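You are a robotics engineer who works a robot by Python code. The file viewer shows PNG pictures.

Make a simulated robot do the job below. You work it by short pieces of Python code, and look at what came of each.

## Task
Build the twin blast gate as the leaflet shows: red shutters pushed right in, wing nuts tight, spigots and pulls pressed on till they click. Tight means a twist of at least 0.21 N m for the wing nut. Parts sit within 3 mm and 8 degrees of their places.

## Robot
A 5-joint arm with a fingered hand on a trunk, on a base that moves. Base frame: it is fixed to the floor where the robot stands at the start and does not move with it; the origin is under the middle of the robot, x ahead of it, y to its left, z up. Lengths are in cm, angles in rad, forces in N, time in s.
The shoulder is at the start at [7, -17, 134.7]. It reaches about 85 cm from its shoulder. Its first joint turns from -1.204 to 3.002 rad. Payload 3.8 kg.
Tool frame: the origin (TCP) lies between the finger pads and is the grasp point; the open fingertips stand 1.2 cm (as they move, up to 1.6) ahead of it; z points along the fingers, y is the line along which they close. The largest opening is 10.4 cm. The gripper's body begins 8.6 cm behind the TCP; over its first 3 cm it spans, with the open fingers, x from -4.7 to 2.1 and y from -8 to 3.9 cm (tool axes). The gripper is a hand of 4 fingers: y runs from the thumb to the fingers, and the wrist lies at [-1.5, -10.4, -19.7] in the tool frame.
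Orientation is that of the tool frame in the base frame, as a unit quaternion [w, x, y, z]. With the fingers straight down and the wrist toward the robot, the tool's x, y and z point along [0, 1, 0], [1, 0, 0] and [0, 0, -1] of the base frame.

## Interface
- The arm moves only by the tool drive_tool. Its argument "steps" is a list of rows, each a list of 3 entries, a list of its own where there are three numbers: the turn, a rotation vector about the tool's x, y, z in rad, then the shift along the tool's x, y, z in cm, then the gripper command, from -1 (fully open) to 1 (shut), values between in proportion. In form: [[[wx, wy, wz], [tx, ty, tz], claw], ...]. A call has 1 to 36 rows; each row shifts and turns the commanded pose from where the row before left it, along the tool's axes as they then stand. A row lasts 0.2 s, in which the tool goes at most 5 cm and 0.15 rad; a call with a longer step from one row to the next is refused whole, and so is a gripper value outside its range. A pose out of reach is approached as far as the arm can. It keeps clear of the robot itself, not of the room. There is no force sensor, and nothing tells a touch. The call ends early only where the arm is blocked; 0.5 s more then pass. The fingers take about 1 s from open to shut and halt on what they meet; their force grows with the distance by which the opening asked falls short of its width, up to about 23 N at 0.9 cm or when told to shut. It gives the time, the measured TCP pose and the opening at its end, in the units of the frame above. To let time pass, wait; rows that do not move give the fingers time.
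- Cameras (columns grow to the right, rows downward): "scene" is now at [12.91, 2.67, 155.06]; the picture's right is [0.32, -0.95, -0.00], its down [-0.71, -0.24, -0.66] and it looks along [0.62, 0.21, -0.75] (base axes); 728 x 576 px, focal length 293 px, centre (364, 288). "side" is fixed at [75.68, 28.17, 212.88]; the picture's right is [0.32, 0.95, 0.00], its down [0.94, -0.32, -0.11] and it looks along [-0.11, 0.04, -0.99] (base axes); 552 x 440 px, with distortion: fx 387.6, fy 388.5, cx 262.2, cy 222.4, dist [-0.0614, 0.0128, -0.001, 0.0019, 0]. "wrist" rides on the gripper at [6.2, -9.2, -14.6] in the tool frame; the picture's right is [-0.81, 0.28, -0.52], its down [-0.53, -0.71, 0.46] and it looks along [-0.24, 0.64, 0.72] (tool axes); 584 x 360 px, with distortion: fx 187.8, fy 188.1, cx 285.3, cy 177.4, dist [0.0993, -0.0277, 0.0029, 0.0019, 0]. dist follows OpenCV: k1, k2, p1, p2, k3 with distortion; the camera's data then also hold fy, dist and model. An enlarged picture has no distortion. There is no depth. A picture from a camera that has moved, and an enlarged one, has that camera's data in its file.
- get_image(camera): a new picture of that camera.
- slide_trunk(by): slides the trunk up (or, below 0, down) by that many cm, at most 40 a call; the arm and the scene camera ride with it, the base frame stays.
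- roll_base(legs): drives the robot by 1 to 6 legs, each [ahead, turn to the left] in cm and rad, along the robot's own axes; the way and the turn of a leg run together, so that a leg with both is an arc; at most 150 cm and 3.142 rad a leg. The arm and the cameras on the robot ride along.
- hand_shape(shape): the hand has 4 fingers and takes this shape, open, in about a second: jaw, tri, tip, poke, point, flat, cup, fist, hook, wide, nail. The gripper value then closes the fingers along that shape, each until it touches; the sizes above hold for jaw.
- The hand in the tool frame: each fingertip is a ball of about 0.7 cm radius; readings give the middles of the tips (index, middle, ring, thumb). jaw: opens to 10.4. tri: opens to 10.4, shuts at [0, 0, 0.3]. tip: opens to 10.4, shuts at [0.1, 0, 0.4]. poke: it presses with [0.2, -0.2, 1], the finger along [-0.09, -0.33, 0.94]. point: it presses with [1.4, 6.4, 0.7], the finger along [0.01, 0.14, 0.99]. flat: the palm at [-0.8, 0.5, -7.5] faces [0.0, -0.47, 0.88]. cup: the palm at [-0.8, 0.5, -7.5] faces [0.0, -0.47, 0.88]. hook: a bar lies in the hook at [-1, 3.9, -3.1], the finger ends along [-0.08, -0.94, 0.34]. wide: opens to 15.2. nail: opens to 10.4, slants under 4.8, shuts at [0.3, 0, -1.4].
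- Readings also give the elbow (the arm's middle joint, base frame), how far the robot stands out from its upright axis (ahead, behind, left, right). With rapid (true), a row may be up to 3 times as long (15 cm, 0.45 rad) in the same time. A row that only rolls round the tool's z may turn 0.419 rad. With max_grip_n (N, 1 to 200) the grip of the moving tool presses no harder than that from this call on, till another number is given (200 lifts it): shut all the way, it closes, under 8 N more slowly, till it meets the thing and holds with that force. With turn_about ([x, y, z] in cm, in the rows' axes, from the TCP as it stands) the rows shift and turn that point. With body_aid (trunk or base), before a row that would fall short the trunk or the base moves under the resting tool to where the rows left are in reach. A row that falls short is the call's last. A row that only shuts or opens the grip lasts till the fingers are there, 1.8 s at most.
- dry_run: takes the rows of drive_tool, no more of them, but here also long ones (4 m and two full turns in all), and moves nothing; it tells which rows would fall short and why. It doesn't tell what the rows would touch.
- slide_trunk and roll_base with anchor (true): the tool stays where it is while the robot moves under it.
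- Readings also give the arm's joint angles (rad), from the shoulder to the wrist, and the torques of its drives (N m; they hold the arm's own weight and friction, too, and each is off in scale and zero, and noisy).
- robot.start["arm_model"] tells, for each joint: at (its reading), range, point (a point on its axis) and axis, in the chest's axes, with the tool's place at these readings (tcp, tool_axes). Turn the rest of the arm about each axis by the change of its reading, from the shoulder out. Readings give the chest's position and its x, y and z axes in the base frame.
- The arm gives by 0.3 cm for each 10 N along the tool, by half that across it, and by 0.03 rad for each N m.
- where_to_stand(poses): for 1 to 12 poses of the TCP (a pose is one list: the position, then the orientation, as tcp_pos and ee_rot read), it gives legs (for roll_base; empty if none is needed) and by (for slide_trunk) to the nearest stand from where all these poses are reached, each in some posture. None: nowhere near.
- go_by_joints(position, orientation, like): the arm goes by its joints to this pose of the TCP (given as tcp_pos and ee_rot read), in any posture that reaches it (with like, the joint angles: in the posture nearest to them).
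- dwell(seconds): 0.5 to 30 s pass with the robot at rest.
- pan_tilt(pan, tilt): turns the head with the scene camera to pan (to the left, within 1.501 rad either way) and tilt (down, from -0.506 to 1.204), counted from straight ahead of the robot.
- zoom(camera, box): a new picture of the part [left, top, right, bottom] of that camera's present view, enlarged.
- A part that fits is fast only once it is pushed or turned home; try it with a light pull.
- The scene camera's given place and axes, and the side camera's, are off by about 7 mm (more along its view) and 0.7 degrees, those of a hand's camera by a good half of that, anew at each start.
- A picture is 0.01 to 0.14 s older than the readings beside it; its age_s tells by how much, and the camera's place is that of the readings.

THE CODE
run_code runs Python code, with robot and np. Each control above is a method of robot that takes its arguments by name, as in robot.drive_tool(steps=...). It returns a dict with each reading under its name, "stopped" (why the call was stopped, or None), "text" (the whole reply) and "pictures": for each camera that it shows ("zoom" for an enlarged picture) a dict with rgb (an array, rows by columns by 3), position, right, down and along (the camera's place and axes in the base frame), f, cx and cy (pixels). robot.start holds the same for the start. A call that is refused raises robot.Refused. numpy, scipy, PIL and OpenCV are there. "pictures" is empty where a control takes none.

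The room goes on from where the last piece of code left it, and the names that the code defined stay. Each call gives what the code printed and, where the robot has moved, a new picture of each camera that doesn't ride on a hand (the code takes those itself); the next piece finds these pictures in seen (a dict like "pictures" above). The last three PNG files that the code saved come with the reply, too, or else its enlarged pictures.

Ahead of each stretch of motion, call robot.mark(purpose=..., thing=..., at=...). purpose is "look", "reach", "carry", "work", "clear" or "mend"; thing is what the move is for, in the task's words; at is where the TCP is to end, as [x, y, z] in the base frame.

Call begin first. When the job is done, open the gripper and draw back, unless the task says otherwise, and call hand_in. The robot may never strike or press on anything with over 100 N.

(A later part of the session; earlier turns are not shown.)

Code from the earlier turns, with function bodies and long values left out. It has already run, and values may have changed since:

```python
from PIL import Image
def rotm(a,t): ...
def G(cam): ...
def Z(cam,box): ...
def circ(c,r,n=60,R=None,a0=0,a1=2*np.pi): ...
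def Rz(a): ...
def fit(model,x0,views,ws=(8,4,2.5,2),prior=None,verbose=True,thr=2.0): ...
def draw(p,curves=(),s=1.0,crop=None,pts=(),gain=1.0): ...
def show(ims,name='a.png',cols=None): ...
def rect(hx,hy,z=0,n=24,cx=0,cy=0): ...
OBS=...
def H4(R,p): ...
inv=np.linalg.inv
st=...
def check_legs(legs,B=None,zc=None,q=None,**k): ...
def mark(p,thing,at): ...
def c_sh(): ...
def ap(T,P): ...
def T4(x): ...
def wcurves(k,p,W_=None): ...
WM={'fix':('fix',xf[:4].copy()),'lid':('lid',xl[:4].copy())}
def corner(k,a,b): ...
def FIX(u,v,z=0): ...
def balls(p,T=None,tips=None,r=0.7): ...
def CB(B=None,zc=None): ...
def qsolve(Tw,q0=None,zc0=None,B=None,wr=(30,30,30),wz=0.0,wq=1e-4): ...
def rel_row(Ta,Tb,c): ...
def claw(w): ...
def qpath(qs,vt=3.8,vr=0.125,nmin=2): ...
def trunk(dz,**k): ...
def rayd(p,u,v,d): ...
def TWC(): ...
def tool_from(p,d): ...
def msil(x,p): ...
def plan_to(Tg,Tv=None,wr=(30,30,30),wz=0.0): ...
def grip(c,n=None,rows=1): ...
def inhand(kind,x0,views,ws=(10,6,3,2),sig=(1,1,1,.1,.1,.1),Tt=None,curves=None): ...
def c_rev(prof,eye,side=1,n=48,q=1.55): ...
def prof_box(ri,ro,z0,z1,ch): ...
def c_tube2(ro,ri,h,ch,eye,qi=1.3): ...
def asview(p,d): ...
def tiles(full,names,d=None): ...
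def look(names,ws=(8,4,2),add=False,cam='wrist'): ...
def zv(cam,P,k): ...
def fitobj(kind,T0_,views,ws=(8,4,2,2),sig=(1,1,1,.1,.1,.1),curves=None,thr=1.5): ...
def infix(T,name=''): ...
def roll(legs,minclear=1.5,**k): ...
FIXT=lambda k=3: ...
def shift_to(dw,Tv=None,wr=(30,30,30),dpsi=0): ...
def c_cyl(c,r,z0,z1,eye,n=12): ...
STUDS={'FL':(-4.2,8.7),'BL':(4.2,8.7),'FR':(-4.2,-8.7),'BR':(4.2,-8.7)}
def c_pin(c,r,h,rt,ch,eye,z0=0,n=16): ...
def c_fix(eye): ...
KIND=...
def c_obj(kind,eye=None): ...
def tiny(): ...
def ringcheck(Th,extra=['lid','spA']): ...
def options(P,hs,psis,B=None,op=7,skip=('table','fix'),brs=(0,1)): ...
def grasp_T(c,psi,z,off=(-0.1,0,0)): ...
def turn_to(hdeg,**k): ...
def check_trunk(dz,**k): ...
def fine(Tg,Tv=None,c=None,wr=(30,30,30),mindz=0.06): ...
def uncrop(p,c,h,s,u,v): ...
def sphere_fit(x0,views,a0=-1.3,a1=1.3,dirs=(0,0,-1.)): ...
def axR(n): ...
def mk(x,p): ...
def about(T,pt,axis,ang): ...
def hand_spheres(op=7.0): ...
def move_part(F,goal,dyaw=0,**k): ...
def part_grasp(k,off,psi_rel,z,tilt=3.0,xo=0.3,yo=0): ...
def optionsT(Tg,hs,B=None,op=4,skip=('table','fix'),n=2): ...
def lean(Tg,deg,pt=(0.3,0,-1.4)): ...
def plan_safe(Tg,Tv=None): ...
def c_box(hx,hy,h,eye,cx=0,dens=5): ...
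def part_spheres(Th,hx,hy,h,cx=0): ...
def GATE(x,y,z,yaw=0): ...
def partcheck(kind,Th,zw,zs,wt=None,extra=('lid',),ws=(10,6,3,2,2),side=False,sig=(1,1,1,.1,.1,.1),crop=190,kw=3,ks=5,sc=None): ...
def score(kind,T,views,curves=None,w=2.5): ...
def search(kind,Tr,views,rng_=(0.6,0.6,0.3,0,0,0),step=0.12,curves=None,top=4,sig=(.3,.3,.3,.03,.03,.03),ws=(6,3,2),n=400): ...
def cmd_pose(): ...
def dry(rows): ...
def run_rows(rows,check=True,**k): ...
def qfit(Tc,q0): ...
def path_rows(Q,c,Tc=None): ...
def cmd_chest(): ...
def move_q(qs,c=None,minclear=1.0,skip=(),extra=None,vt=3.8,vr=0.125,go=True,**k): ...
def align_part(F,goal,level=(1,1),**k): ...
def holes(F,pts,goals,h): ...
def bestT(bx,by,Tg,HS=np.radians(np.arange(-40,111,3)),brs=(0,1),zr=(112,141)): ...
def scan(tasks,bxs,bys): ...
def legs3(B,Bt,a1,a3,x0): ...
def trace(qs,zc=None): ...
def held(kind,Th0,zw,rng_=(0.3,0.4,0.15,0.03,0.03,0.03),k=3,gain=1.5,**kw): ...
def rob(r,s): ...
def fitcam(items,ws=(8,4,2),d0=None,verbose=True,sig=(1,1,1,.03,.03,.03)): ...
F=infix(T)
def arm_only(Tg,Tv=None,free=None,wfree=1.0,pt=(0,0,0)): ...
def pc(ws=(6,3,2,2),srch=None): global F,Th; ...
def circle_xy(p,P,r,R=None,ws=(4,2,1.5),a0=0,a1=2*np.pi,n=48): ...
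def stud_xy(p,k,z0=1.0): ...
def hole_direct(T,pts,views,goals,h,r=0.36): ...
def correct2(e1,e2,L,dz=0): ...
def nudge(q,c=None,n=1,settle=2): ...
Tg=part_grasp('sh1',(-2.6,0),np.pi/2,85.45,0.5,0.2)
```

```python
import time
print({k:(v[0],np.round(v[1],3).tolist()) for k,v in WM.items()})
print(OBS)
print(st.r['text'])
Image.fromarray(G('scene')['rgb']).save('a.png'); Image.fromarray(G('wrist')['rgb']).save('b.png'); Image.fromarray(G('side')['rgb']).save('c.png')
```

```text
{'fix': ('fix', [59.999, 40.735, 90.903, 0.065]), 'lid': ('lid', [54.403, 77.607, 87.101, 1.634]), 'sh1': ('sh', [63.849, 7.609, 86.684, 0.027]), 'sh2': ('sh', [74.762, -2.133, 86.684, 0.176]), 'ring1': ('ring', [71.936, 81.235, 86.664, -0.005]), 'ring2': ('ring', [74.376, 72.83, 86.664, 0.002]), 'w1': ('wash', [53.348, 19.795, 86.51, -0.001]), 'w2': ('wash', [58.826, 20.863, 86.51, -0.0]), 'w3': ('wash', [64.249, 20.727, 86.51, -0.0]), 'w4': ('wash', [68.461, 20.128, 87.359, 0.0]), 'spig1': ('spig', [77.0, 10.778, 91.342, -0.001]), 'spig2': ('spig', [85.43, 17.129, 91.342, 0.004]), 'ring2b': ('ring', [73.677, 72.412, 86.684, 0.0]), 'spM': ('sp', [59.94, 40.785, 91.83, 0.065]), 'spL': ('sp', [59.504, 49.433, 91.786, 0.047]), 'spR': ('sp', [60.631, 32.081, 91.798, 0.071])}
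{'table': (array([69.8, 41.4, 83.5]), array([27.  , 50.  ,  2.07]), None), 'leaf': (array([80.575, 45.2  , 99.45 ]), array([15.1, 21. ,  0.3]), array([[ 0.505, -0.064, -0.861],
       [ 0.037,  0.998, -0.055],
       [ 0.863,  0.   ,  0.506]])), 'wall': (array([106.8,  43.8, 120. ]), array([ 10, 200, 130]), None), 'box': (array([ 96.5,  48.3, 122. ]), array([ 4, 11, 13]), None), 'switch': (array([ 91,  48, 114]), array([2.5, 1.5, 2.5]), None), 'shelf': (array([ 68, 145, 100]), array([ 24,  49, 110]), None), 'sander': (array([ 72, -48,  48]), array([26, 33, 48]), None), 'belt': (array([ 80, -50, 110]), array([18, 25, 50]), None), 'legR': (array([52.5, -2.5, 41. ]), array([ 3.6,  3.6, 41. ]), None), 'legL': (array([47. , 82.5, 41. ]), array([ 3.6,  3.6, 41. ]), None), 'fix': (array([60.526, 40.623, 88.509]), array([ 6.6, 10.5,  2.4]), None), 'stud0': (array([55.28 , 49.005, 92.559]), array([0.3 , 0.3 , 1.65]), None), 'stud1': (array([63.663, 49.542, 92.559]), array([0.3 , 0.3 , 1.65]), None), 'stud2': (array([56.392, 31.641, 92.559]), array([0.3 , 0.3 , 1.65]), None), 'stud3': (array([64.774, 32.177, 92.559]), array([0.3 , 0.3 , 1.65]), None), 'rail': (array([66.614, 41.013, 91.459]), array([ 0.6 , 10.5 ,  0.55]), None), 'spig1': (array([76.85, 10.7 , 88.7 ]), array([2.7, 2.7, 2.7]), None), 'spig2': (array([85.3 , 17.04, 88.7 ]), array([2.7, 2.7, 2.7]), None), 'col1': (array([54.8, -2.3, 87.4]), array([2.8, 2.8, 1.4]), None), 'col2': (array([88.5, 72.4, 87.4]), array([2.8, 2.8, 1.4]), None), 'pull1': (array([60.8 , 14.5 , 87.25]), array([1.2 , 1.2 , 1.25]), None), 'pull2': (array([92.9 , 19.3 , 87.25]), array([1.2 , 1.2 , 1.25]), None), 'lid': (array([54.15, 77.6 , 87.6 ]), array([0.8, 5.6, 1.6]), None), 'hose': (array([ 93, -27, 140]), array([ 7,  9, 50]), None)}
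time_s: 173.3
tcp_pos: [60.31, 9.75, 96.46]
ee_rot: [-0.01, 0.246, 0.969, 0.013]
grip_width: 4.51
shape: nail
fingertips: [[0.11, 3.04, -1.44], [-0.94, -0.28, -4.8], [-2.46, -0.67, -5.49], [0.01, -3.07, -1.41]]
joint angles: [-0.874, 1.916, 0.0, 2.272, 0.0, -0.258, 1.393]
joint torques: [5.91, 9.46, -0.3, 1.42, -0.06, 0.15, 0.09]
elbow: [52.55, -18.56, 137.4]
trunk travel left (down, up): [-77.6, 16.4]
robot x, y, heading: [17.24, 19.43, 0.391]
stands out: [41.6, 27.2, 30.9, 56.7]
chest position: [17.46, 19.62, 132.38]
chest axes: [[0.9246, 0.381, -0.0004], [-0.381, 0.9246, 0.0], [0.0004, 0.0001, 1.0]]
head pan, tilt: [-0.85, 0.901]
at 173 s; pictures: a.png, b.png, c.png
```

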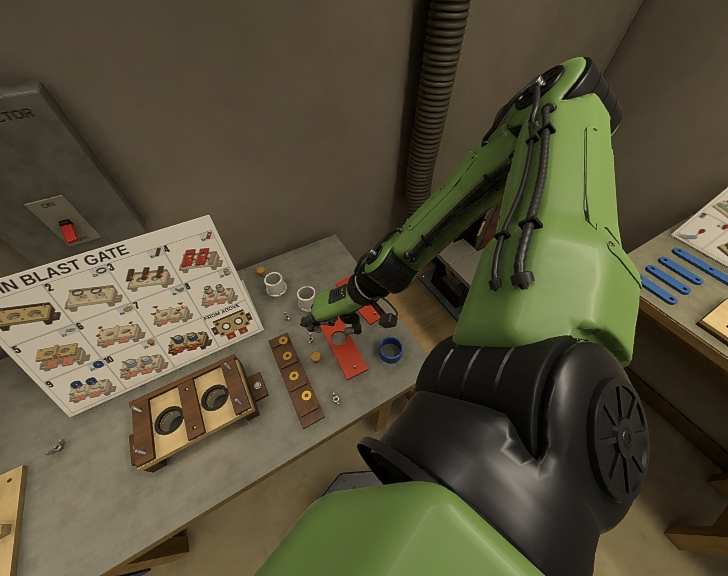

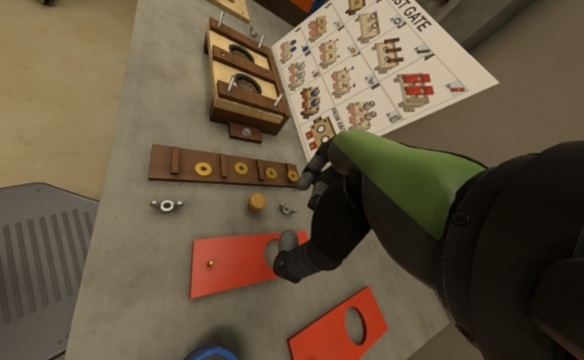

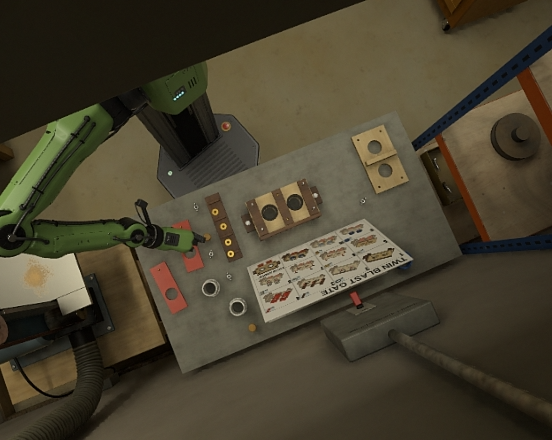

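```python
a=Z('scene',[130,225,260,328]); b=Z('scene',[140,285,270,388]); c=Z('scene',[40,310,190,428])
Image.fromarray(a['rgb']).save('a.png');Image.fromarray(b['rgb']).save('b.png');Image.fromarray(c['rgb']).save('c.png')
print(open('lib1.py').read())
```

```text
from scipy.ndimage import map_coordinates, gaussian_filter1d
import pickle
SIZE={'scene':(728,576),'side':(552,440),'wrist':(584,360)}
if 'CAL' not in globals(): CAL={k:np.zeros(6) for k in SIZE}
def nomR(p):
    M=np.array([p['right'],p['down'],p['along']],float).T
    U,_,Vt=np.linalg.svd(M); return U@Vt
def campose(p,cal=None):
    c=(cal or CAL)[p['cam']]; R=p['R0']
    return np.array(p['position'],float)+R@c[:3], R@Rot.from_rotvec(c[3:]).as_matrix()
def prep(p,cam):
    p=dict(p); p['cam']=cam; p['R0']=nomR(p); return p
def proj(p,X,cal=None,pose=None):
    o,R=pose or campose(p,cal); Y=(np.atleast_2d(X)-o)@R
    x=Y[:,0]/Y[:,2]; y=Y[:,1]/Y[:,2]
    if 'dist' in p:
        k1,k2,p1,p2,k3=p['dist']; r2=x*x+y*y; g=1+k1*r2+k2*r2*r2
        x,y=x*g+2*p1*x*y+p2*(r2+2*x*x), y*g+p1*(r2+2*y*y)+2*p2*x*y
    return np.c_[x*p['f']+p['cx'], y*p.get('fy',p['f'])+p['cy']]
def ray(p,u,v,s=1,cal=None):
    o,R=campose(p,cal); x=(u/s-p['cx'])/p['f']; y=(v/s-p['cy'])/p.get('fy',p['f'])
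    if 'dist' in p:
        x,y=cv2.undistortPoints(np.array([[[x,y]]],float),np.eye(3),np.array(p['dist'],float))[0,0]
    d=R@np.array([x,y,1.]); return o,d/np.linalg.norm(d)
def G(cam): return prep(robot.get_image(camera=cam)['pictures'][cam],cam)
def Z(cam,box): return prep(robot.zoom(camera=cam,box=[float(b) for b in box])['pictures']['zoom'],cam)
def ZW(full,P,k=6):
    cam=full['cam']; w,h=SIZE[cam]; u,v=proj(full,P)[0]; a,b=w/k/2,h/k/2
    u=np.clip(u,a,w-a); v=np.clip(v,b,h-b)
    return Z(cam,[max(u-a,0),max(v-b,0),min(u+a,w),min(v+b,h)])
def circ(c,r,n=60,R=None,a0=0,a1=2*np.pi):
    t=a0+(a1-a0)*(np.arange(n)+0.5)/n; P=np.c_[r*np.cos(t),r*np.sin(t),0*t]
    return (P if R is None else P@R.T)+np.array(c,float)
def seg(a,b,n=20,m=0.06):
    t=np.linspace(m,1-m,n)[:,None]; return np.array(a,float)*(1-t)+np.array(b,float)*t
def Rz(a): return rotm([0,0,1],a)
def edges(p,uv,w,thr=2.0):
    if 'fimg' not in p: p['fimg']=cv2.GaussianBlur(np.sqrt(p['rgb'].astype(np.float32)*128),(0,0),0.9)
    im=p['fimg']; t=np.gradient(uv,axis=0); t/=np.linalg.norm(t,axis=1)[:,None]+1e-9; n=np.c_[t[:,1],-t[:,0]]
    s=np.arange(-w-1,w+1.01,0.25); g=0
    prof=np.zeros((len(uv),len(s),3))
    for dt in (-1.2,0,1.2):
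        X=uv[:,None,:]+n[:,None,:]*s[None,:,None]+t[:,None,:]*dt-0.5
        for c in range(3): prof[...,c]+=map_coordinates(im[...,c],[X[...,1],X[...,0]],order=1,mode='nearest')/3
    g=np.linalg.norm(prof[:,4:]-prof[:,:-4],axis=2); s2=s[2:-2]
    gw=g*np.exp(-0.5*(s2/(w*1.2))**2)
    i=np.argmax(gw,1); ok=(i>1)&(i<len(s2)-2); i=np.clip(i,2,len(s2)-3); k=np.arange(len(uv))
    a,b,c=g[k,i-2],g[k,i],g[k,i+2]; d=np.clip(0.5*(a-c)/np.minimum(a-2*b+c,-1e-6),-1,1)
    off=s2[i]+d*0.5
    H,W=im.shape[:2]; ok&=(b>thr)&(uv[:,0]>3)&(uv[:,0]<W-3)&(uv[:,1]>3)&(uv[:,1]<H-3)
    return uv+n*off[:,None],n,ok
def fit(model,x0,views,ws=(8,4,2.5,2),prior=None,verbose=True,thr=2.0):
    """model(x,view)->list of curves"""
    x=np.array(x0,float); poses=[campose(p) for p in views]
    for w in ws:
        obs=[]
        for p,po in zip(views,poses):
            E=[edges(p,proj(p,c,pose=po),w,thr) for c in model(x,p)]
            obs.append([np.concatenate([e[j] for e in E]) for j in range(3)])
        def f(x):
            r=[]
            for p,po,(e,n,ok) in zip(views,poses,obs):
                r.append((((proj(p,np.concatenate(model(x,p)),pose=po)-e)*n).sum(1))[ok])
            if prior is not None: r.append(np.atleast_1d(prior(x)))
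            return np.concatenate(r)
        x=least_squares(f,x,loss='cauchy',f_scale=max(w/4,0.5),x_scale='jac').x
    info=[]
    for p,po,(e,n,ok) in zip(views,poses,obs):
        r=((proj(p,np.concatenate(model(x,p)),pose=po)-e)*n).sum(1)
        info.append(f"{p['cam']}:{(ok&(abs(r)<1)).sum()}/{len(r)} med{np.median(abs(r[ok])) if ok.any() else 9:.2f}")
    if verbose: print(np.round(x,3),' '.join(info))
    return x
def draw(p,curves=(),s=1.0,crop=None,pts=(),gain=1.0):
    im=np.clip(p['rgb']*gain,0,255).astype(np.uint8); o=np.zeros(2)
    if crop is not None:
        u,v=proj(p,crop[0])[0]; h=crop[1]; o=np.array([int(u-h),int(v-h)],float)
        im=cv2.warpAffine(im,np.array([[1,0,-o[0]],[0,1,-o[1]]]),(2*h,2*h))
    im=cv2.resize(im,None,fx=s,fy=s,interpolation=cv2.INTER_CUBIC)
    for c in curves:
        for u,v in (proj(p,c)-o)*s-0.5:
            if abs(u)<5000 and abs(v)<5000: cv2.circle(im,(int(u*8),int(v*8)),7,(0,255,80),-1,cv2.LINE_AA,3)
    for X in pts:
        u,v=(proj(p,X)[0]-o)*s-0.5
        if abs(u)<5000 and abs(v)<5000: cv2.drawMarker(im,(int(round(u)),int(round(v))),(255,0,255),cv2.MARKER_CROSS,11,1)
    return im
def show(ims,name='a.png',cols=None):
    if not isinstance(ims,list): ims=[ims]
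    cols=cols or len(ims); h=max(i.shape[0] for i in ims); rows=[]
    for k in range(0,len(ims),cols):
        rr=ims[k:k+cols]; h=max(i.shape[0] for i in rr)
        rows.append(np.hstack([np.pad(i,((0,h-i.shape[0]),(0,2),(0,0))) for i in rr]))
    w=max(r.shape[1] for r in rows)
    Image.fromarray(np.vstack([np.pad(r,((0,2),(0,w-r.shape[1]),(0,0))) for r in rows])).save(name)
at 173 s; pictures: a.png, b.png, c.png
```

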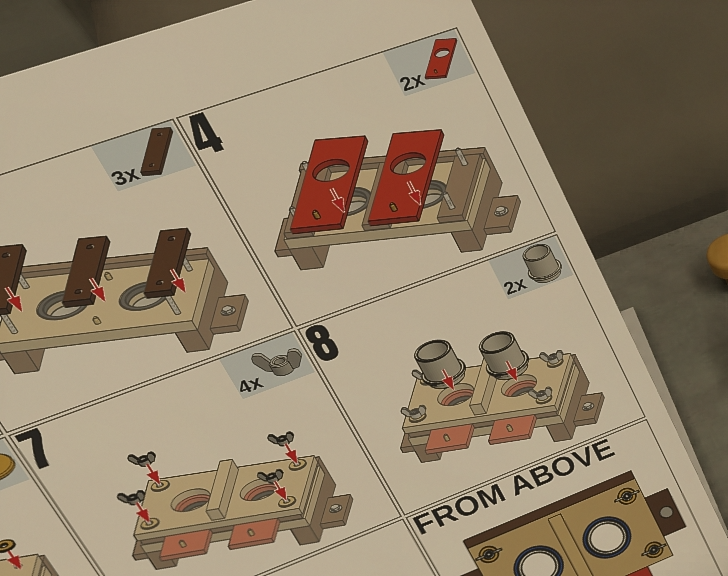

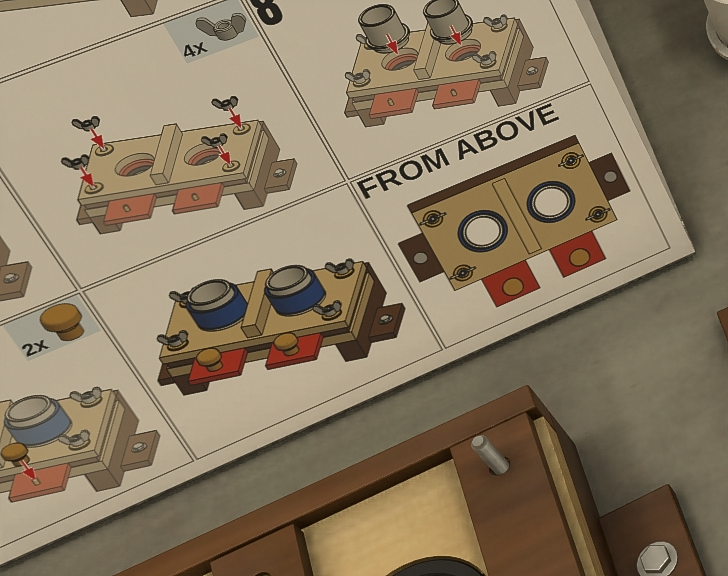

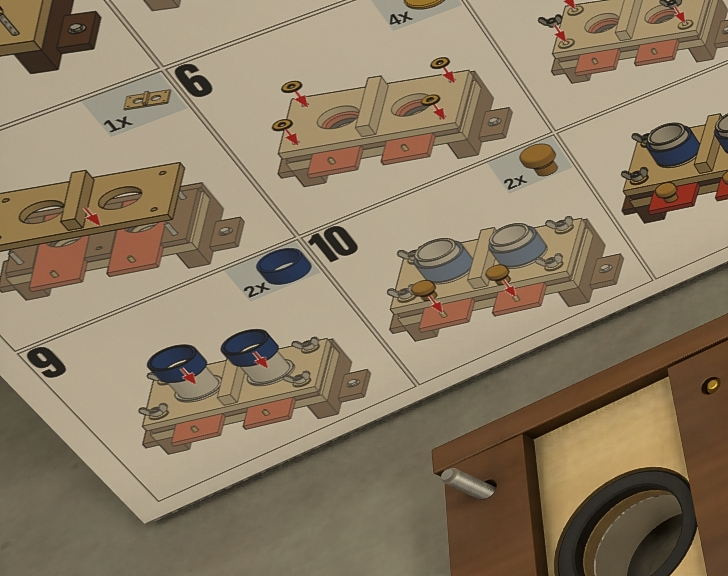

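```python
KIND['sh']=lambda e:c_box(8.235,2.79,0.7,e,cx=-2.265)+c_rev([(2.01,0),(2.01,-0.7),(2.4,-0.7),(2.4,0)],e,-1,q=1.4)
def rollx(T,P,deg):
    a=T4(WM['fix'][1])[:3,0]; D=H4(np.eye(3),P)@H4(rotm(a,np.radians(deg)),np.zeros(3))@H4(np.eye(3),-np.array(P)); return D@T
Tg1=part_grasp('sh1',(0,-2.4),np.pi/2,85.36,tilt=3.0)
Th_sh=inv(Tg1)@T4(WM['sh1'][1]); print(Th_sh)
optionsT(Tg1,[18,20,22.4,24,26,28],op=2)
for nm,y in (('L',4.35),('R',-4.35)):
    Tp=rollx(GATE(0,y,0.75),FIX(0,y+2.79,0.05),-7)@inv(Th_sh); print(nm,Tp[:3,3],Tp[2,:3])
    optionsT(Tp,np.arange(50,84,3),op=2,n=3)
Tg2=part_grasp('sh2',(0,-2.4),np.pi/2,85.36,tilt=3.0); print('sh2'); optionsT(Tg2,[14,16,18,20,22.4,24,26,28],op=2)
```

```text
[[-1.     0.    -0.     0.3  ]
 [ 0.     0.999  0.052  2.424]
 [ 0.     0.052 -0.999 -1.198]
 [ 0.     0.     0.     1.   ]]
18 1 117.1 [-0.82  2.13  1.93  0.46  1.11] [0.06 1.55 0.13] [(4.3, 'pull1'), (4.9, 'legR')]
20 1 119.5 [-0.87  2.08  1.91  0.43  1.07] [0.06 1.3  0.11] [(4.3, 'pull1'), (4.9, 'legR')]
22.4 1 121.9 [-0.92  2.01  1.88  0.41  1.02] [0.05 1.1  0.09] [(4.3, 'pull1'), (4.7, 'belt')]
24 1 123.3 [-0.95  1.96  1.87  0.4   0.99] [0.05 1.   0.08] [(4.3, 'pull1'), (4.6, 'belt')]
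26 1 124.9 [-0.98  1.91  1.84  0.4   0.96] [0.05 0.89 0.08] [(4.3, 'pull1'), (4.6, 'belt')]
28 1 126.3 [-1.01  1.86  1.82  0.39  0.93] [0.05 0.81 0.07] [(4.3, 'pull1'), (4.6, 'belt')]
L [60.172 42.704 90.962] [-0.    -0.07  -0.998]
56 1 117.5 [-0.68  2.42  2.24 -0.14  1.92] [0.1  1.88 0.11] [(2.6, 'rail'), (2.9, 'stud1'), (3.7, 'stud0')]
59 1 121.6 [-0.78  2.3   2.23 -0.23  1.82] [0.08 1.35 0.05] [(2.6, 'rail'), (2.9, 'stud1'), (3.7, 'stud0')]
62 1 124.8 [-0.85  2.18  2.21 -0.28  1.74] [0.07 1.1  0.01] [(2.6, 'rail'), (2.9, 'stud1'), (3.7, 'stud0')]
65 1 127.4 [-0.91  2.07  2.18 -0.31  1.66] [0.07 0.96 0.01] [(2.6, 'rail'), (2.9, 'stud1'), (3.7, 'stud0')]
68 1 129.6 [-0.94  1.96  2.15 -0.33  1.58] [0.07 0.88 0.02] [(2.6, 'rail'), (2.9, 'stud1'), (3.8, 'stud0')]
71 1 131.7 [-0.97  1.84  2.12 -0.33  1.51] [0.07 0.83 0.03] [(2.6, 'rail'), (2.9, 'stud1'), (3.8, 'stud0')]
74 1 133.7 [-0.99  1.73  2.09 -0.33  1.44] [0.07 0.79 0.03] [(2.6, 'rail'), (2.9, 'stud1'), (3.8, 'stud0')]
83 0 139.4 [-1.02  1.42  1.95 -0.28  1.26] [0.06 0.73 0.  ] [(2.6, 'rail'), (2.9, 'stud1'), (3.8, 'stud0')]
R [60.736 34.023 90.962] [-0.    -0.07  -0.998]
50 1 123.1 [-0.81  2.23  2.27 -0.2   1.62] [0.08 1.38 0.02] [(1.3, 'stud3'), (2.6, 'rail'), (3.2, 'stud2')]
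53 1 126.1 [-0.88  2.12  2.24 -0.24  1.53] [0.08 1.14 0.01] [(1.3, 'stud3'), (2.6, 'rail'), (3.2, 'stud2')]
56 1 128.6 [-0.93  2.    2.21 -0.26  1.46] [0.07 1.   0.02] [(1.3, 'stud3'), (2.6, 'rail'), (3.2, 'stud2')]
59 1 130.8 [-0.97  1.89  2.18 -0.28  1.39] [0.07 0.91 0.03] [(1.3, 'stud3'), (2.6, 'rail'), (3.2, 'stud2')]
62 1 132.8 [-1.    1.79  2.15 -0.28  1.32] [0.07 0.85 0.03] [(1.3, 'stud3'), (2.6, 'rail'), (3.3, 'stud2')]
65 1 134.7 [-1.02  1.68  2.11 -0.27  1.26] [0.06 0.79 0.02] [(1.2, 'stud3'), (2.6, 'rail'), (3.3, 'stud2')]
74 0 140.0 [-1.06  1.39  1.97 -0.21  1.09] [0.06 0.69 0.02] [(1.3, 'stud3'), (2.6, 'rail'), (3.3, 'stud2')]
77 0 141.7 [-1.06  1.29  1.92 -0.19  1.04] [0.06 0.66 0.05] [(1.3, 'stud3'), (2.6, 'rail'), (3.3, 'stud2')]
80 0 143.4 [-1.06  1.21  1.86 -0.15  1.  ] [0.05 0.63 0.07] [(1.3, 'stud3'), (2.6, 'rail'), (3.3, 'stud2')]
sh2
20 1 108.2 [-0.82  2.18  1.27  1.18  1.06] [0.1  2.91 0.28] [(1.4, 'sander'), (2.2, 'hose')]
22.4 1 112.2 [-0.89  2.11  1.26  1.13  1.  ] [0.08 2.11 0.21] [(1.4, 'sander'), (2.2, 'hose')]
24 1 114.3 [-0.92  2.07  1.25  1.11  0.97] [0.07 1.83 0.18] [(1.4, 'sander'), (2.2, 'hose')]
26 1 116.5 [-0.96  2.02  1.24  1.09  0.94] [0.07 1.6  0.17] [(1.4, 'sander'), (2.2, 'hose')]
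28 1 118.3 [-0.99  1.97  1.22  1.08  0.91] [0.07 1.45 0.16] [(1.4, 'sander'), (2.2, 'hose')]
at 173 s; pictures: none, as the robot has not moved
```

```python
q,zc,e=qsolve(Tg1,[-0.92,2.01,1.88,0.41,1.02],121.9); print(q,zc,e)
mark('reach','first red shutter',Tg1[:3,3])
move_q(q,claw(1.7))
print(check_trunk(zc+1.6-st.zc,op=2,skip=('table',)))
trunk(zc+1.6-st.zc)
print(st.tips)
look([('sh1',ap(T4(WM['sh1'][1]),[-6,0,0]),2),'sh2',('fix',FIX(-1,-4),3)])
vs=[zv('wrist',ap(T4(WM['sh1'][1]),p),k) for p,k in (([-7,0,0],2.2),([0,-1,0],3))]
show([draw(v,wcurves('sh1',v)+balls(v,st.Tv),gain=1.3) for v in vs])
```

```text
[-0.922  2.007  1.884  0.412  1.019] 121.91290999213584 (np.float64(0.0), array([-0.,  0.,  0.]))
rows 7 off 0.01 qc-q [-0.001 -0.002  0.002 -0.002 -0.004] clear 4.4 belt
t175.1 tcp[64.33  5.11 95.78] psi91.49 tilt[-0.04  3.21] w1.79 B[17.43 19.57] h22.43 zc132.39 q[-0.922  2.005  1.878  0.419  1.018] tau[ 6.49  8.95 -0.31  0.18  0.06]
(4.69466781064861, 'belt')
t176.7 tcp[64.41  5.2  86.95] psi91.49 tilt[-0.15  3.09] w1.83 B[17.36 19.71] h22.44 zc123.54 q[-0.92   2.007  1.878  0.417  1.021] tau[ 6.75  8.71 -0.08  0.18  0.04]
[[ 0.27  1.57 -1.33]
 [-0.94 -0.36 -4.74]
 [-2.46 -0.67 -5.49]
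 [ 0.26 -1.76 -1.5 ]]
cam wrist [-0.011 -0.204  0.09  -0.006 -0.005  0.   ] 738 / 919 med 0.3
seen tcp [64.32   5.222 87.057] psi 91.5 tilt [-0.02  2.71]
at 177 s; pictures: scene, side, a.png
```

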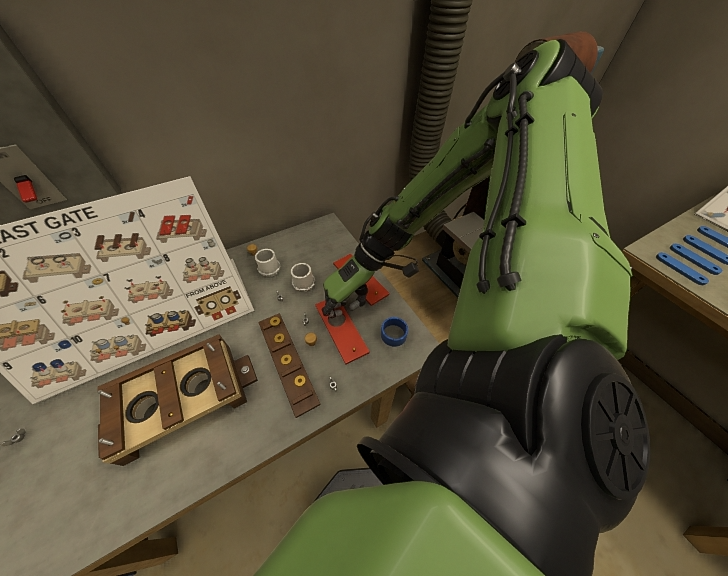

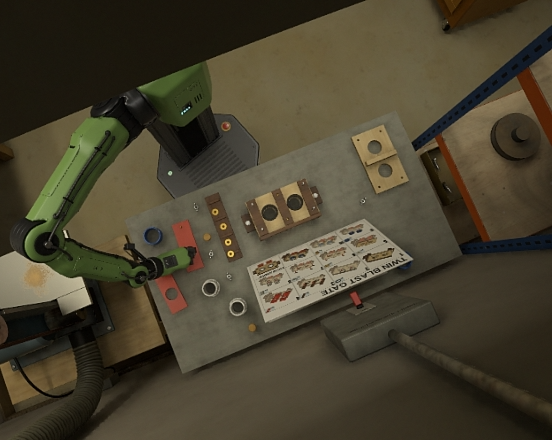

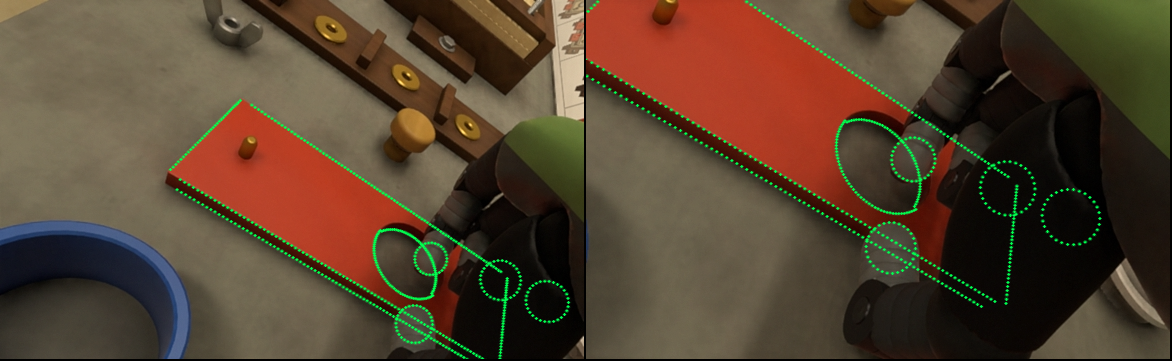

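```python
print(Tg1[:3,3])
trunk(85.37-st.Tv[2,3])
grip(1,12,rows=4)
mark('carry','first red shutter',FIX(0.3,2,0.1))
trunk(1.5)
print(st.tips)
Th1=held('sh',Th_sh,[[-7,0,0],[-1,-1,0]],rng_=(0.2,0.3,0.3,0.08,0.08,0.04),k=2.2)
```

```text
[64.213  5.26  85.361]
t177.6 tcp[64.43  5.16 85.21] psi91.49 tilt[-0.15  3.09] w1.79 B[17.37 19.59] h22.43 zc121.78 q[-0.918  2.011  1.88   0.415  1.025] tau[ 6.2   8.31 -0.29  0.13  0.06]
t178.9 tcp[64.44  5.24 85.2 ] psi91.38 tilt[-0.04  3.09] w0.5 B[17.4  19.58] h22.44 zc121.78 q[-0.92   2.009  1.88   0.415  1.023] tau[ 7.01  8.35 -0.3   0.31  0.07]
tips [[0.5, 0.74, -1.36], [-0.88, -0.36, -4.97], [-2.44, -0.75, -5.91], [0.27, -1.22, -1.6]]
t179.9 tcp[64.33  5.26 86.7 ] psi91.49 tilt[-0.04  3.09] w0.29 B[17.4  19.56] h22.43 zc123.49 q[-0.922  2.004  1.878  0.415  1.018] tau[ 8.24  9.98 -0.44  0.38  0.17]
[[ 0.44  0.69 -1.34]
 [-0.82 -0.26 -5.79]
 [-2.52 -0.52 -6.46]
 [ 0.14 -1.05 -1.59]]
scores [503, 205, 192, 155]
[ 0.002  0.019 -0.022  0.001  0.003  0.002] wrist:289/426 med0.24 wrist:287/426 med0.20
in tool [ 0.654  2.198 -0.936] world tilt [-5.8  3.5] vs guess [-3.9 -5.5  4.6]
at 180 s; pictures: scene, side, a.png
```

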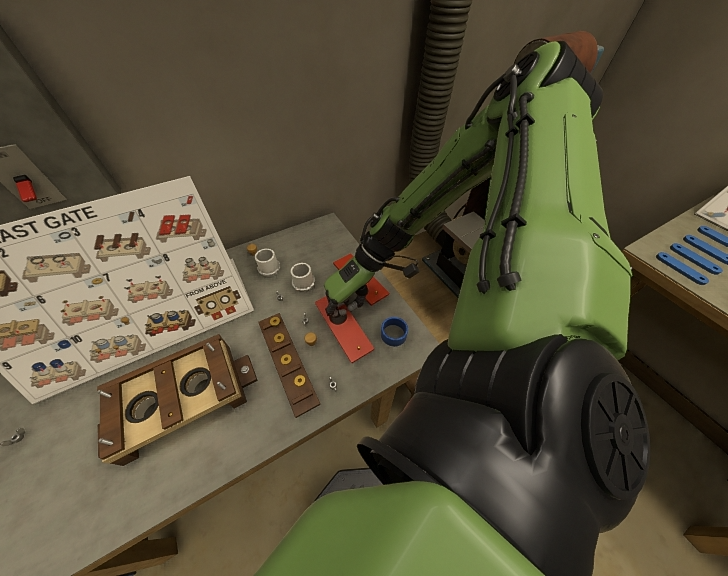

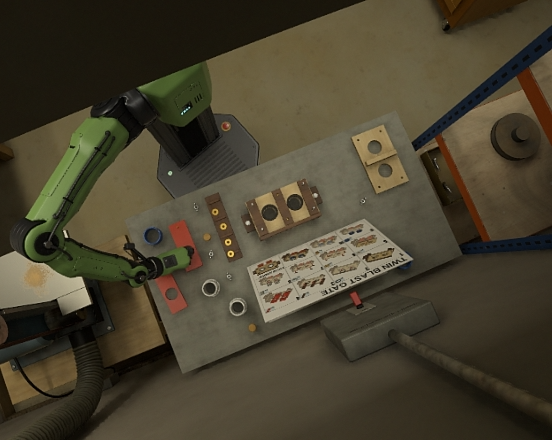

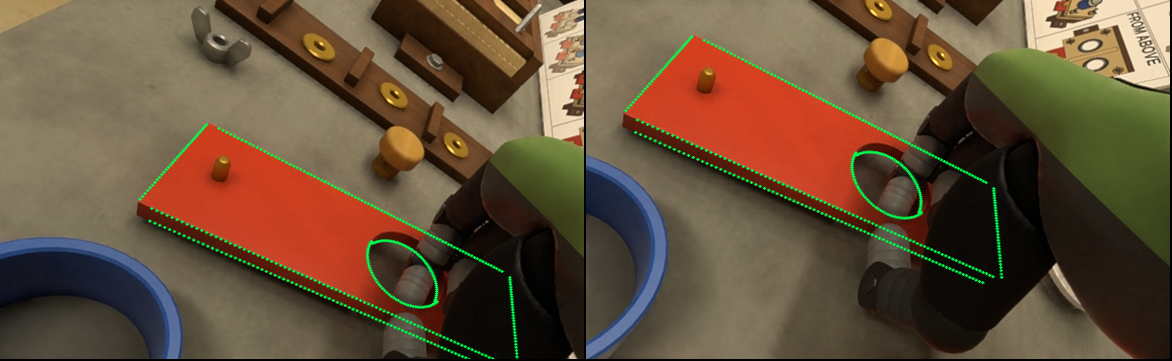

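```python
trunk(1.2)
print(st.tips)
Th2=held('sh',Th1,[[-7,0,0],[-1,-1,0]],rng_=(0.2,0.2,0.3,0.12,0.12,0.04),k=2.2)
T=st.Tv@Th2; print('corners z',ap(T,[[-10.5,2.79,-0.7],[-10.5,-2.79,-0.7],[5.97,2.79,-0.7],[5.97,-2.79,-0.7]])[:,2])
```

```text
t180.8 tcp[64.44  5.16 87.82] psi91.38 tilt[-0.15  3.09] w0.3 B[17.42 19.51] h22.44 zc124.56 q[-0.922  2.004  1.88   0.415  1.018] tau[ 7.59 10.06  0.21  0.41  0.07]
[[ 0.44  0.69 -1.34]
 [-0.82 -0.26 -5.79]
 [-2.52 -0.52 -6.46]
 [ 0.14 -1.05 -1.59]]
scores [525, 525, 524, 456]
[ 0.001  0.007 -0.007  0.     0.001  0.001] wrist:294/426 med0.20 wrist:298/426 med0.19
in tool [ 0.706  2.172 -0.938] world tilt [-12.1   3.2] vs guess [-0.7 -6.3  1.2]
corners z [85.944 86.412 89.272 89.74 ]
at 181 s; pictures: scene, side, a.png
```

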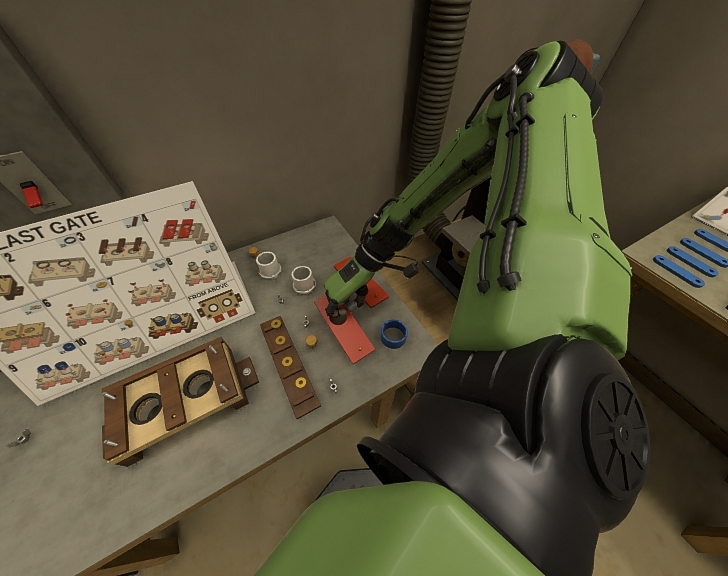

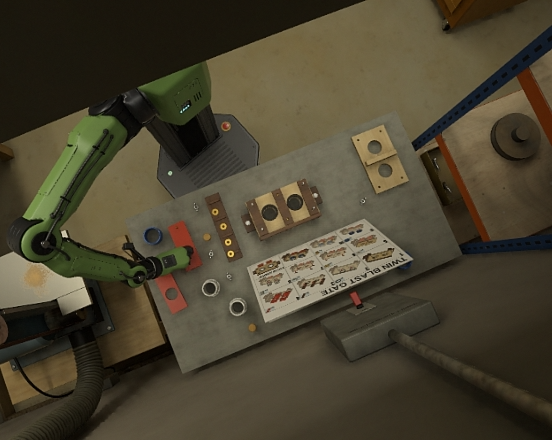

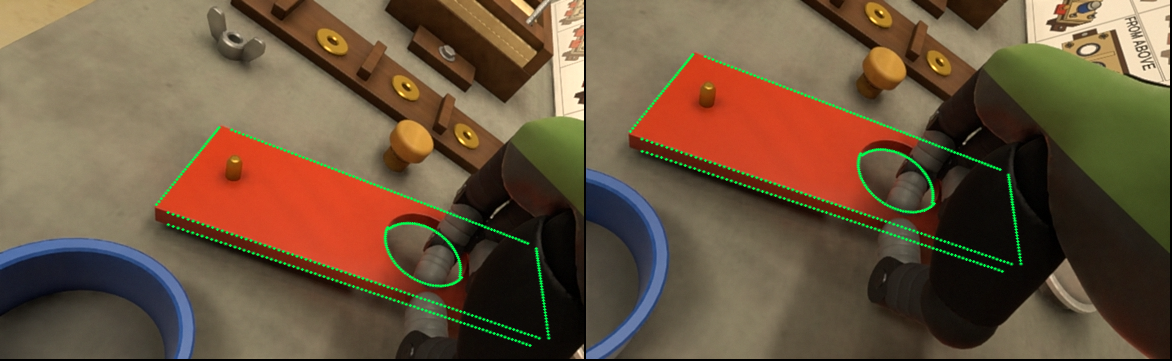

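```python
trunk(1.6)
print(st.tips)
Thg=about(Th2,[0,-2.4,-0.3],[0.14,1,0],-np.radians(8))
Th3=held('sh',Thg,[[-7,0,0],[-1,-1,0]],rng_=(0.2,0.2,0.3,0.06,0.14,0.04),k=2.2)
T=st.Tv@Th3; print('corners z',ap(T,[[-10.5,2.79,-0.7],[-10.5,-2.79,-0.7],[5.97,2.79,-0.7],[5.97,-2.79,-0.7]])[:,2])
st.sc=G('scene'); v=zv('scene',st.T[:3,3]+[0,0,2],6); Image.fromarray(draw(v,gain=1.6)).save('b.png')
```

```text
t181.7 tcp[64.38  5.13 89.48] psi91.38 tilt[-0.15  3.09] w0.3 B[17.5  19.66] h22.44 zc126.07 q[-0.922  2.005  1.88   0.414  1.019] tau[ 7.9   9.82 -0.34  0.44  0.12]
[[ 0.44  0.69 -1.34]
 [-0.82 -0.26 -5.79]
 [-2.52 -0.52 -6.46]
 [ 0.14 -1.05 -1.59]]
scores [538, 537, 537, 536]
[ 0.001  0.001 -0.003 -0.     0.     0.   ] wrist:308/426 med0.15 wrist:305/426 med0.13
in tool [ 0.71   2.178 -0.909] world tilt [-13.1   3.2] vs guess [ 1.1  7.  -0.1]
corners z [87.518 87.992 91.118 91.591]
at 182 s; pictures: scene, side, a.png, b.png
```

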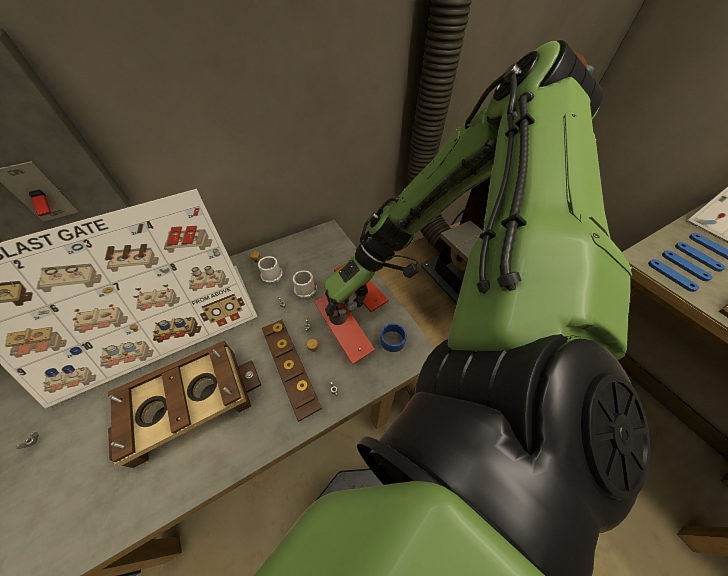

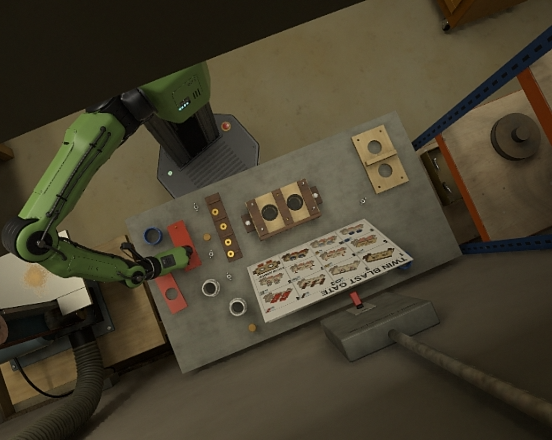

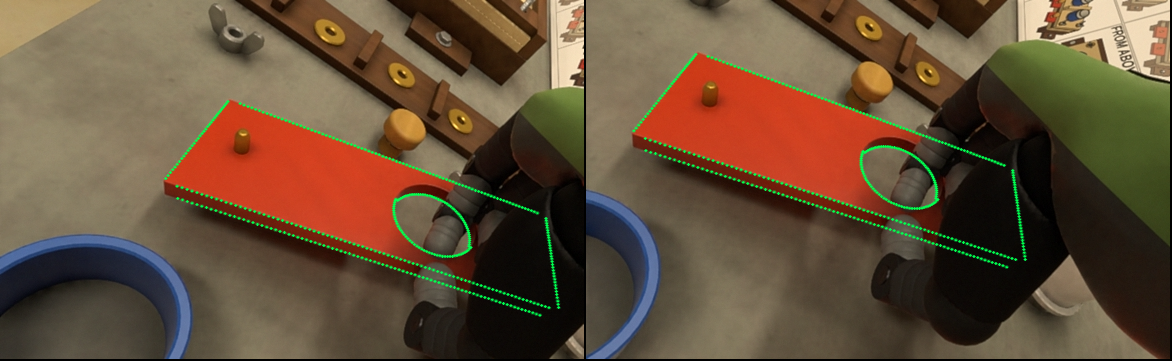

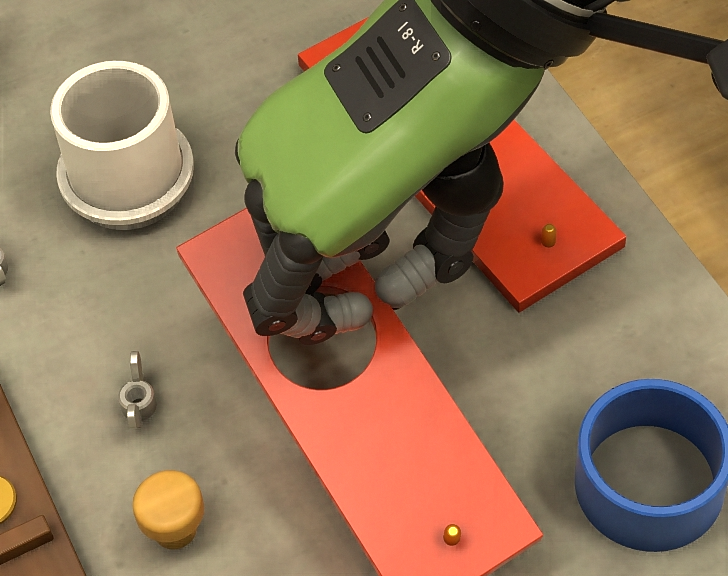

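```python
def sh_goal(x,y,z,pitch,roll_,yaw=0):
    # pitch: nose (front) down; roll_: left edge down
    return H4(Rz(np.radians(yaw))@rotm([0,1,0],-np.radians(pitch))@rotm([1,0,0],-np.radians(roll_)),[x,y,z])
def ypr(F):
    R=F[:3,:3]; return np.degrees([np.arctan2(R[1,0],R[0,0]),np.arcsin(R[2,0]),-np.arctan2(R[2,1],R[2,2])]).round(2)
print(ypr(st.Tv@Th3))
G_=T4(WM['fix'][1])
Fp=sh_goal(-0.22,4.42,2.6,13.1,6.0); Tp=G_@Fp@inv(Th3); print(Tp[:3,3],np.degrees(Tp[2,:2]),np.degrees(np.arctan2(Tp[1,1],Tp[0,1])))
optionsT(Tp,np.arange(56,80,3),op=2,n=3)
ex=part_spheres(Th3,8.235,2.79,0.7,cx=-2.265)
for dz in (8,10,11,12,13): print(dz,check_legs([[0,np.radians(68)-st.h]],zc=st.zc+dz,op=1,extra=ex))
```

```text
[ 8.05 12.62  4.99]
[60.101 42.955 92.517] [-0.674  2.239] 86.9808236886956
56 1 118.2 [-0.64  2.31  2.33 -0.31  1.92] [0.11 1.73 0.04] [(3.9, 'stud1'), (4.0, 'rail'), (4.5, 'stud0')]
59 1 122.0 [-0.73  2.17  2.31 -0.39  1.81] [0.09 1.35 0.02] [(3.9, 'stud1'), (4.0, 'rail'), (4.5, 'stud0')]
62 1 125.1 [-0.8   2.04  2.29 -0.43  1.7 ] [0.09 1.19 0.05] [(3.9, 'stud1'), (4.0, 'rail'), (4.5, 'stud0')]
65 1 127.8 [-0.84  1.9   2.26 -0.45  1.6 ] [0.09 1.1  0.07] [(3.9, 'stud1'), (4.0, 'rail'), (4.5, 'stud0')]
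68 1 130.3 [-0.87  1.77  2.23 -0.45  1.5 ] [0.08 1.06 0.08] [(3.9, 'stud1'), (4.0, 'rail'), (4.5, 'stud0')]
77 0 137.6 [-0.91  1.38  2.07 -0.4   1.24] [0.08 1.02 0.03] [(3.9, 'stud1'), (4.0, 'rail'), (4.5, 'stud0')]
8 ((1.4103699000522805, 'stud2'), array([17.5  , 19.66 ,  1.187]))
10 ((3.392182979762753, 'stud2'), array([17.5  , 19.66 ,  1.187]))
11 ((4.365920971473115, 'stud2'), array([17.5  , 19.66 ,  1.187]))
12 ((4.732923045474836, 'belt'), array([17.5  , 19.66 ,  1.187]))
13 ((4.732923045474836, 'belt'), array([17.5  , 19.66 ,  1.187]))
at 182 s; pictures: none, as the robot has not moved
```

```python
Bt=np.r_[st.B[:2],np.radians(68)]
qp,zcp,e=qsolve(Tp,[-0.87,1.77,2.23,-0.45,1.5],130.3,B=Bt); print(qp,zcp,e)
mark('carry','first red shutter',Tp[:3,3]-[0,0,1.6])
trunk(10.3)
Th4=held('sh',Th3,[[-7,0,0],[-1,-1,0]],rng_=(0.1,0.1,0.1,0.03,0.06,0.03),k=2.2,top=2)
if abs(ypr(st.Tv@Th4)[1]-12.6)<3:
    move_q(qp,extra=ex,vr=0.1)
    print(check_legs([[0,np.radians(68)-st.h]],op=1,extra=ex))
    turn_to(68,op=1,extra=ex)
    print(st.tips)
```

```text
[-0.871  1.766  2.226 -0.453  1.503] 130.29038892663726 (np.float64(0.0), array([-0., -0.,  0.]))
t183.4 tcp[64.4   5.25 99.86] psi91.49 tilt[-0.04  3.09] w0.3 B[17.47 19.46] h22.44 zc136.39 q[-0.922  2.005  1.88   0.415  1.019] tau[ 7.77 10.01  0.46  0.33  0.12]
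scores [553, 552]
[ 0.     0.001 -0.001  0.     0.     0.   ] wrist:302/426 med0.14 wrist:296/426 med0.13
in tool [ 0.68   2.188 -0.879] world tilt [-13.5   3.2] vs guess [-0.  -0.4 -0.5]
rows 11 off 0.03 qc-q [-0.     0.002 -0.001  0.002  0.   ] clear 4.2 belt
t186.0 tcp[63.97  5.55 98.74] psi41.45 tilt[-0.66  2.44] w0.25 B[17.41 19.45] h22.44 zc136.29 q[-0.867  1.763  2.227 -0.452  1.499] tau[ 5.1  10.29  1.62  0.18  0.04]
((2.1313746633019774, 'stud2'), array([17.41 , 19.45 ,  1.187]))
base clear 2.1 stud2 [17.41  19.45   1.187]
t188.6 tcp[60.12 42.9  98.53] psi87.03 tilt[-0.74  2.43] w0.22 B[17.49 19.59] h67.93 zc136.39 q[-0.867  1.765  2.225 -0.45   1.499] tau[5.45 9.63 1.8  0.14 0.02]
[[ 0.53  0.68 -1.41]
 [-0.82 -0.26 -5.79]
 [-2.49 -0.39 -6.54]
 [ 0.48 -1.11 -1.43]]
at 189 s; pictures: scene, side, a.png
```

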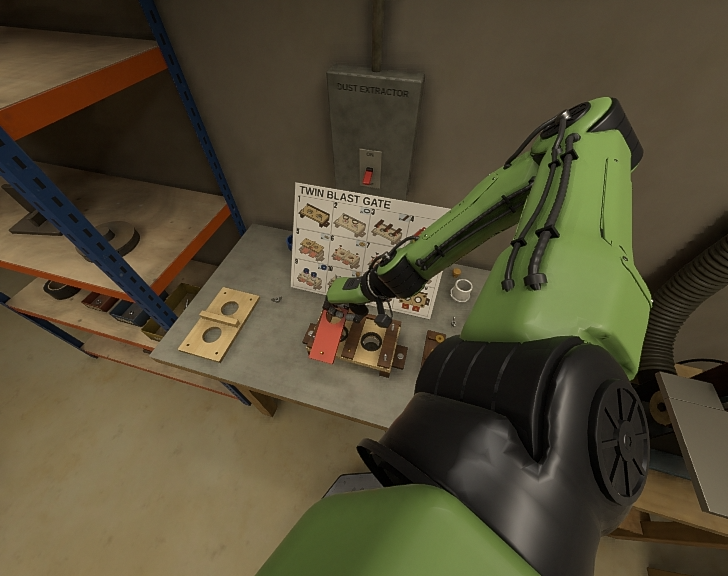

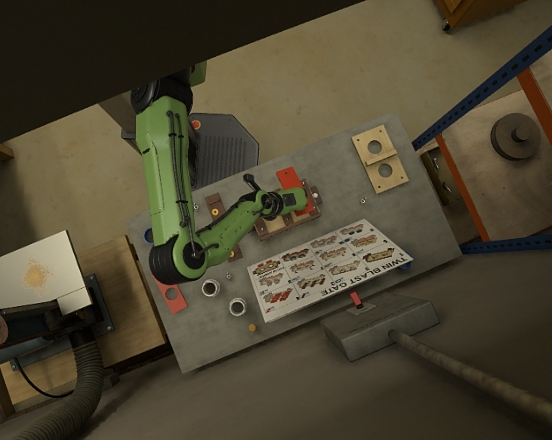

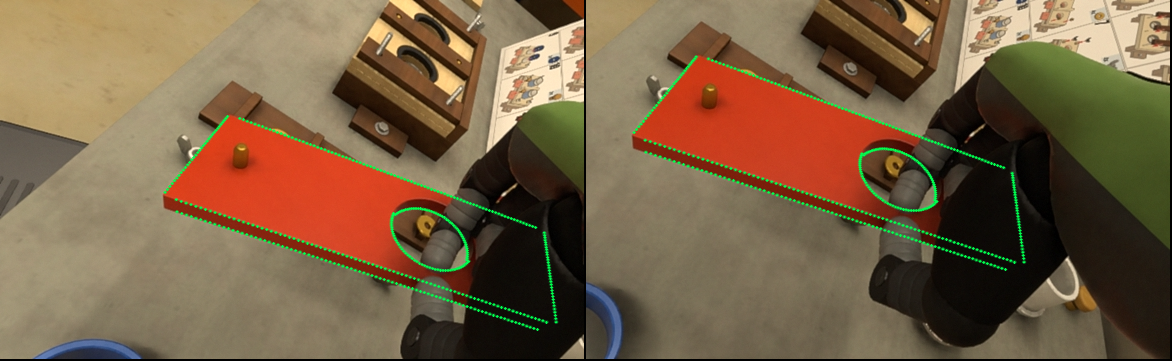

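```python
def c_fix(eye):
    C=rect(6,10.5,n=60); C=[C[0],C[2],C[3]]+[circ([0,s*4.35,0],2.7,80) for s in (1,-1)]
    for c in STUDS.values(): C+=c_pin(c,0.295,3.3,0.22,0.08,eye,z0=1.0,nl=14)
    return C
KIND['fix']=c_fix
Th5=held('sh',Th4,[[-7,0,0],[-1,-1,0]],rng_=(0.3,0.2,0.2,0.08,0.1,0.16),k=2.2,top=5,n=800)
print(ypr(inv(G_)@st.Tv@Th5),(inv(G_)@st.Tv@Th5)[:3,3])
```

```text
scores [580, 580, 580, 580, 580]
[ 0.     0.001 -0.001 -0.     0.     0.   ] wrist:307/426 med0.11 wrist:318/426 med0.11
in tool [ 0.77   2.188 -0.829] world tilt [-19.5   4.2] vs guess [ 0.5 -6.  -0.5]
[-0.46 19.72  5.29] [-0.186  4.425  8.794]
at 189 s; pictures: a.png
```

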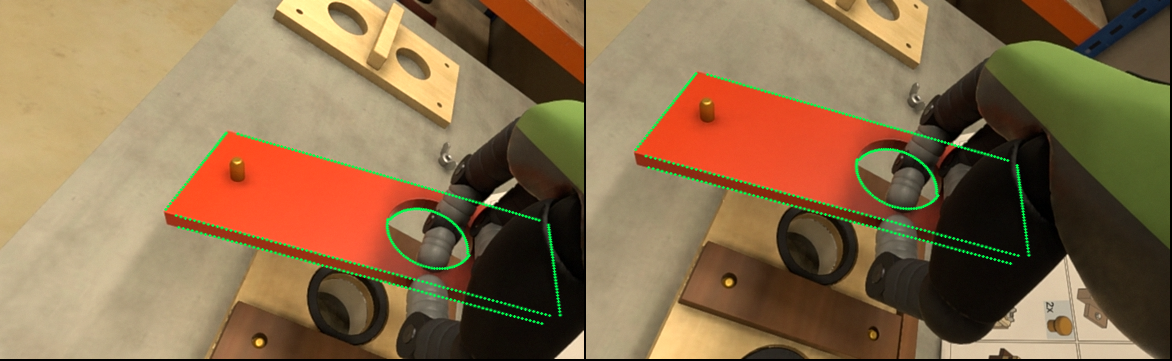

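```python
trunk(-4.2)
def mouth(F):
    # where the side faces cross the mouth of the slot, and the ends
    out=[]
    for y,z in ((2.79,0),(2.79,-0.7),(-2.79,-0.7)):
        a,b=ap(F,[[-10.5,y,z],[5.97,y,z]]); t=(-5.9-a[0])/(b[0]-a[0]); out.append((a+t*(b-a))[1:].round(3).tolist()+[b.round(2).tolist()])
    print('ypr',ypr(F),'left top/left bottom/right bottom (y,z at mouth; back corner)',out)
wt=[('fix',FIX(-3,-4),2.5),'spM','lid']
look(wt); look([('fix',FIX(0,-4),5),'lid'],cam='scene')
Tr=st.Tv@Th5; vs=[zv('wrist',ap(Tr,z),2.5) for z in ([-7,0,0],[-1,-1,0])]+[zv('scene',ap(Tr,[-3,0,0]),6)]
T,C=fitobj('sh',Tr,vs,ws=(8,5,3,2,2)); F=inv(G_)@T; Th6=inv(st.Tv)@T; print(F[:3,3],Th6[:3,3]); mouth(F)
show([draw(v,c+wcurves('spM',v)+wcurves('spL',v),gain=1.3) for v,c in zip(vs,C)],cols=2)
```

```text
t189.7 tcp[60.2  42.95 94.5 ] psi87.03 tilt[-0.74  2.43] w0.22 B[17.41 19.61] h67.88 zc132.22 q[-0.867  1.766  2.224 -0.449  1.501] tau[4.97 9.35 0.79 0.07 0.12]
cam wrist [-0.141 -0.185 -0.059 -0.002 -0.001  0.001] 610 / 729 med 0.22
seen tcp [60.041 43.031 94.593] psi 86.97 tilt [-0.79  2.42]
cam scene [-0.035 -0.029  0.048 -0.     0.001 -0.   ] 705 / 802 med 0.14
[ 0.015 -0.019  0.018 -0.002  0.    -0.   ] wrist:286/426 med0.16 wrist:304/426 med0.15 scene:255/426 med0.33
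[-0.325  4.5    4.623] [ 0.76   2.172 -0.853]
ypr [-0.46 19.67  5.41] left top/left bottom/right bottom (y,z at mouth; back corner) [[7.323, 2.343, [5.41, 7.23, 6.39]], [7.257, 1.603, [5.64, 7.16, 5.73]], [1.701, 2.178, [5.42, 1.61, 6.22]]]
at 190 s; pictures: scene, side, a.png
```

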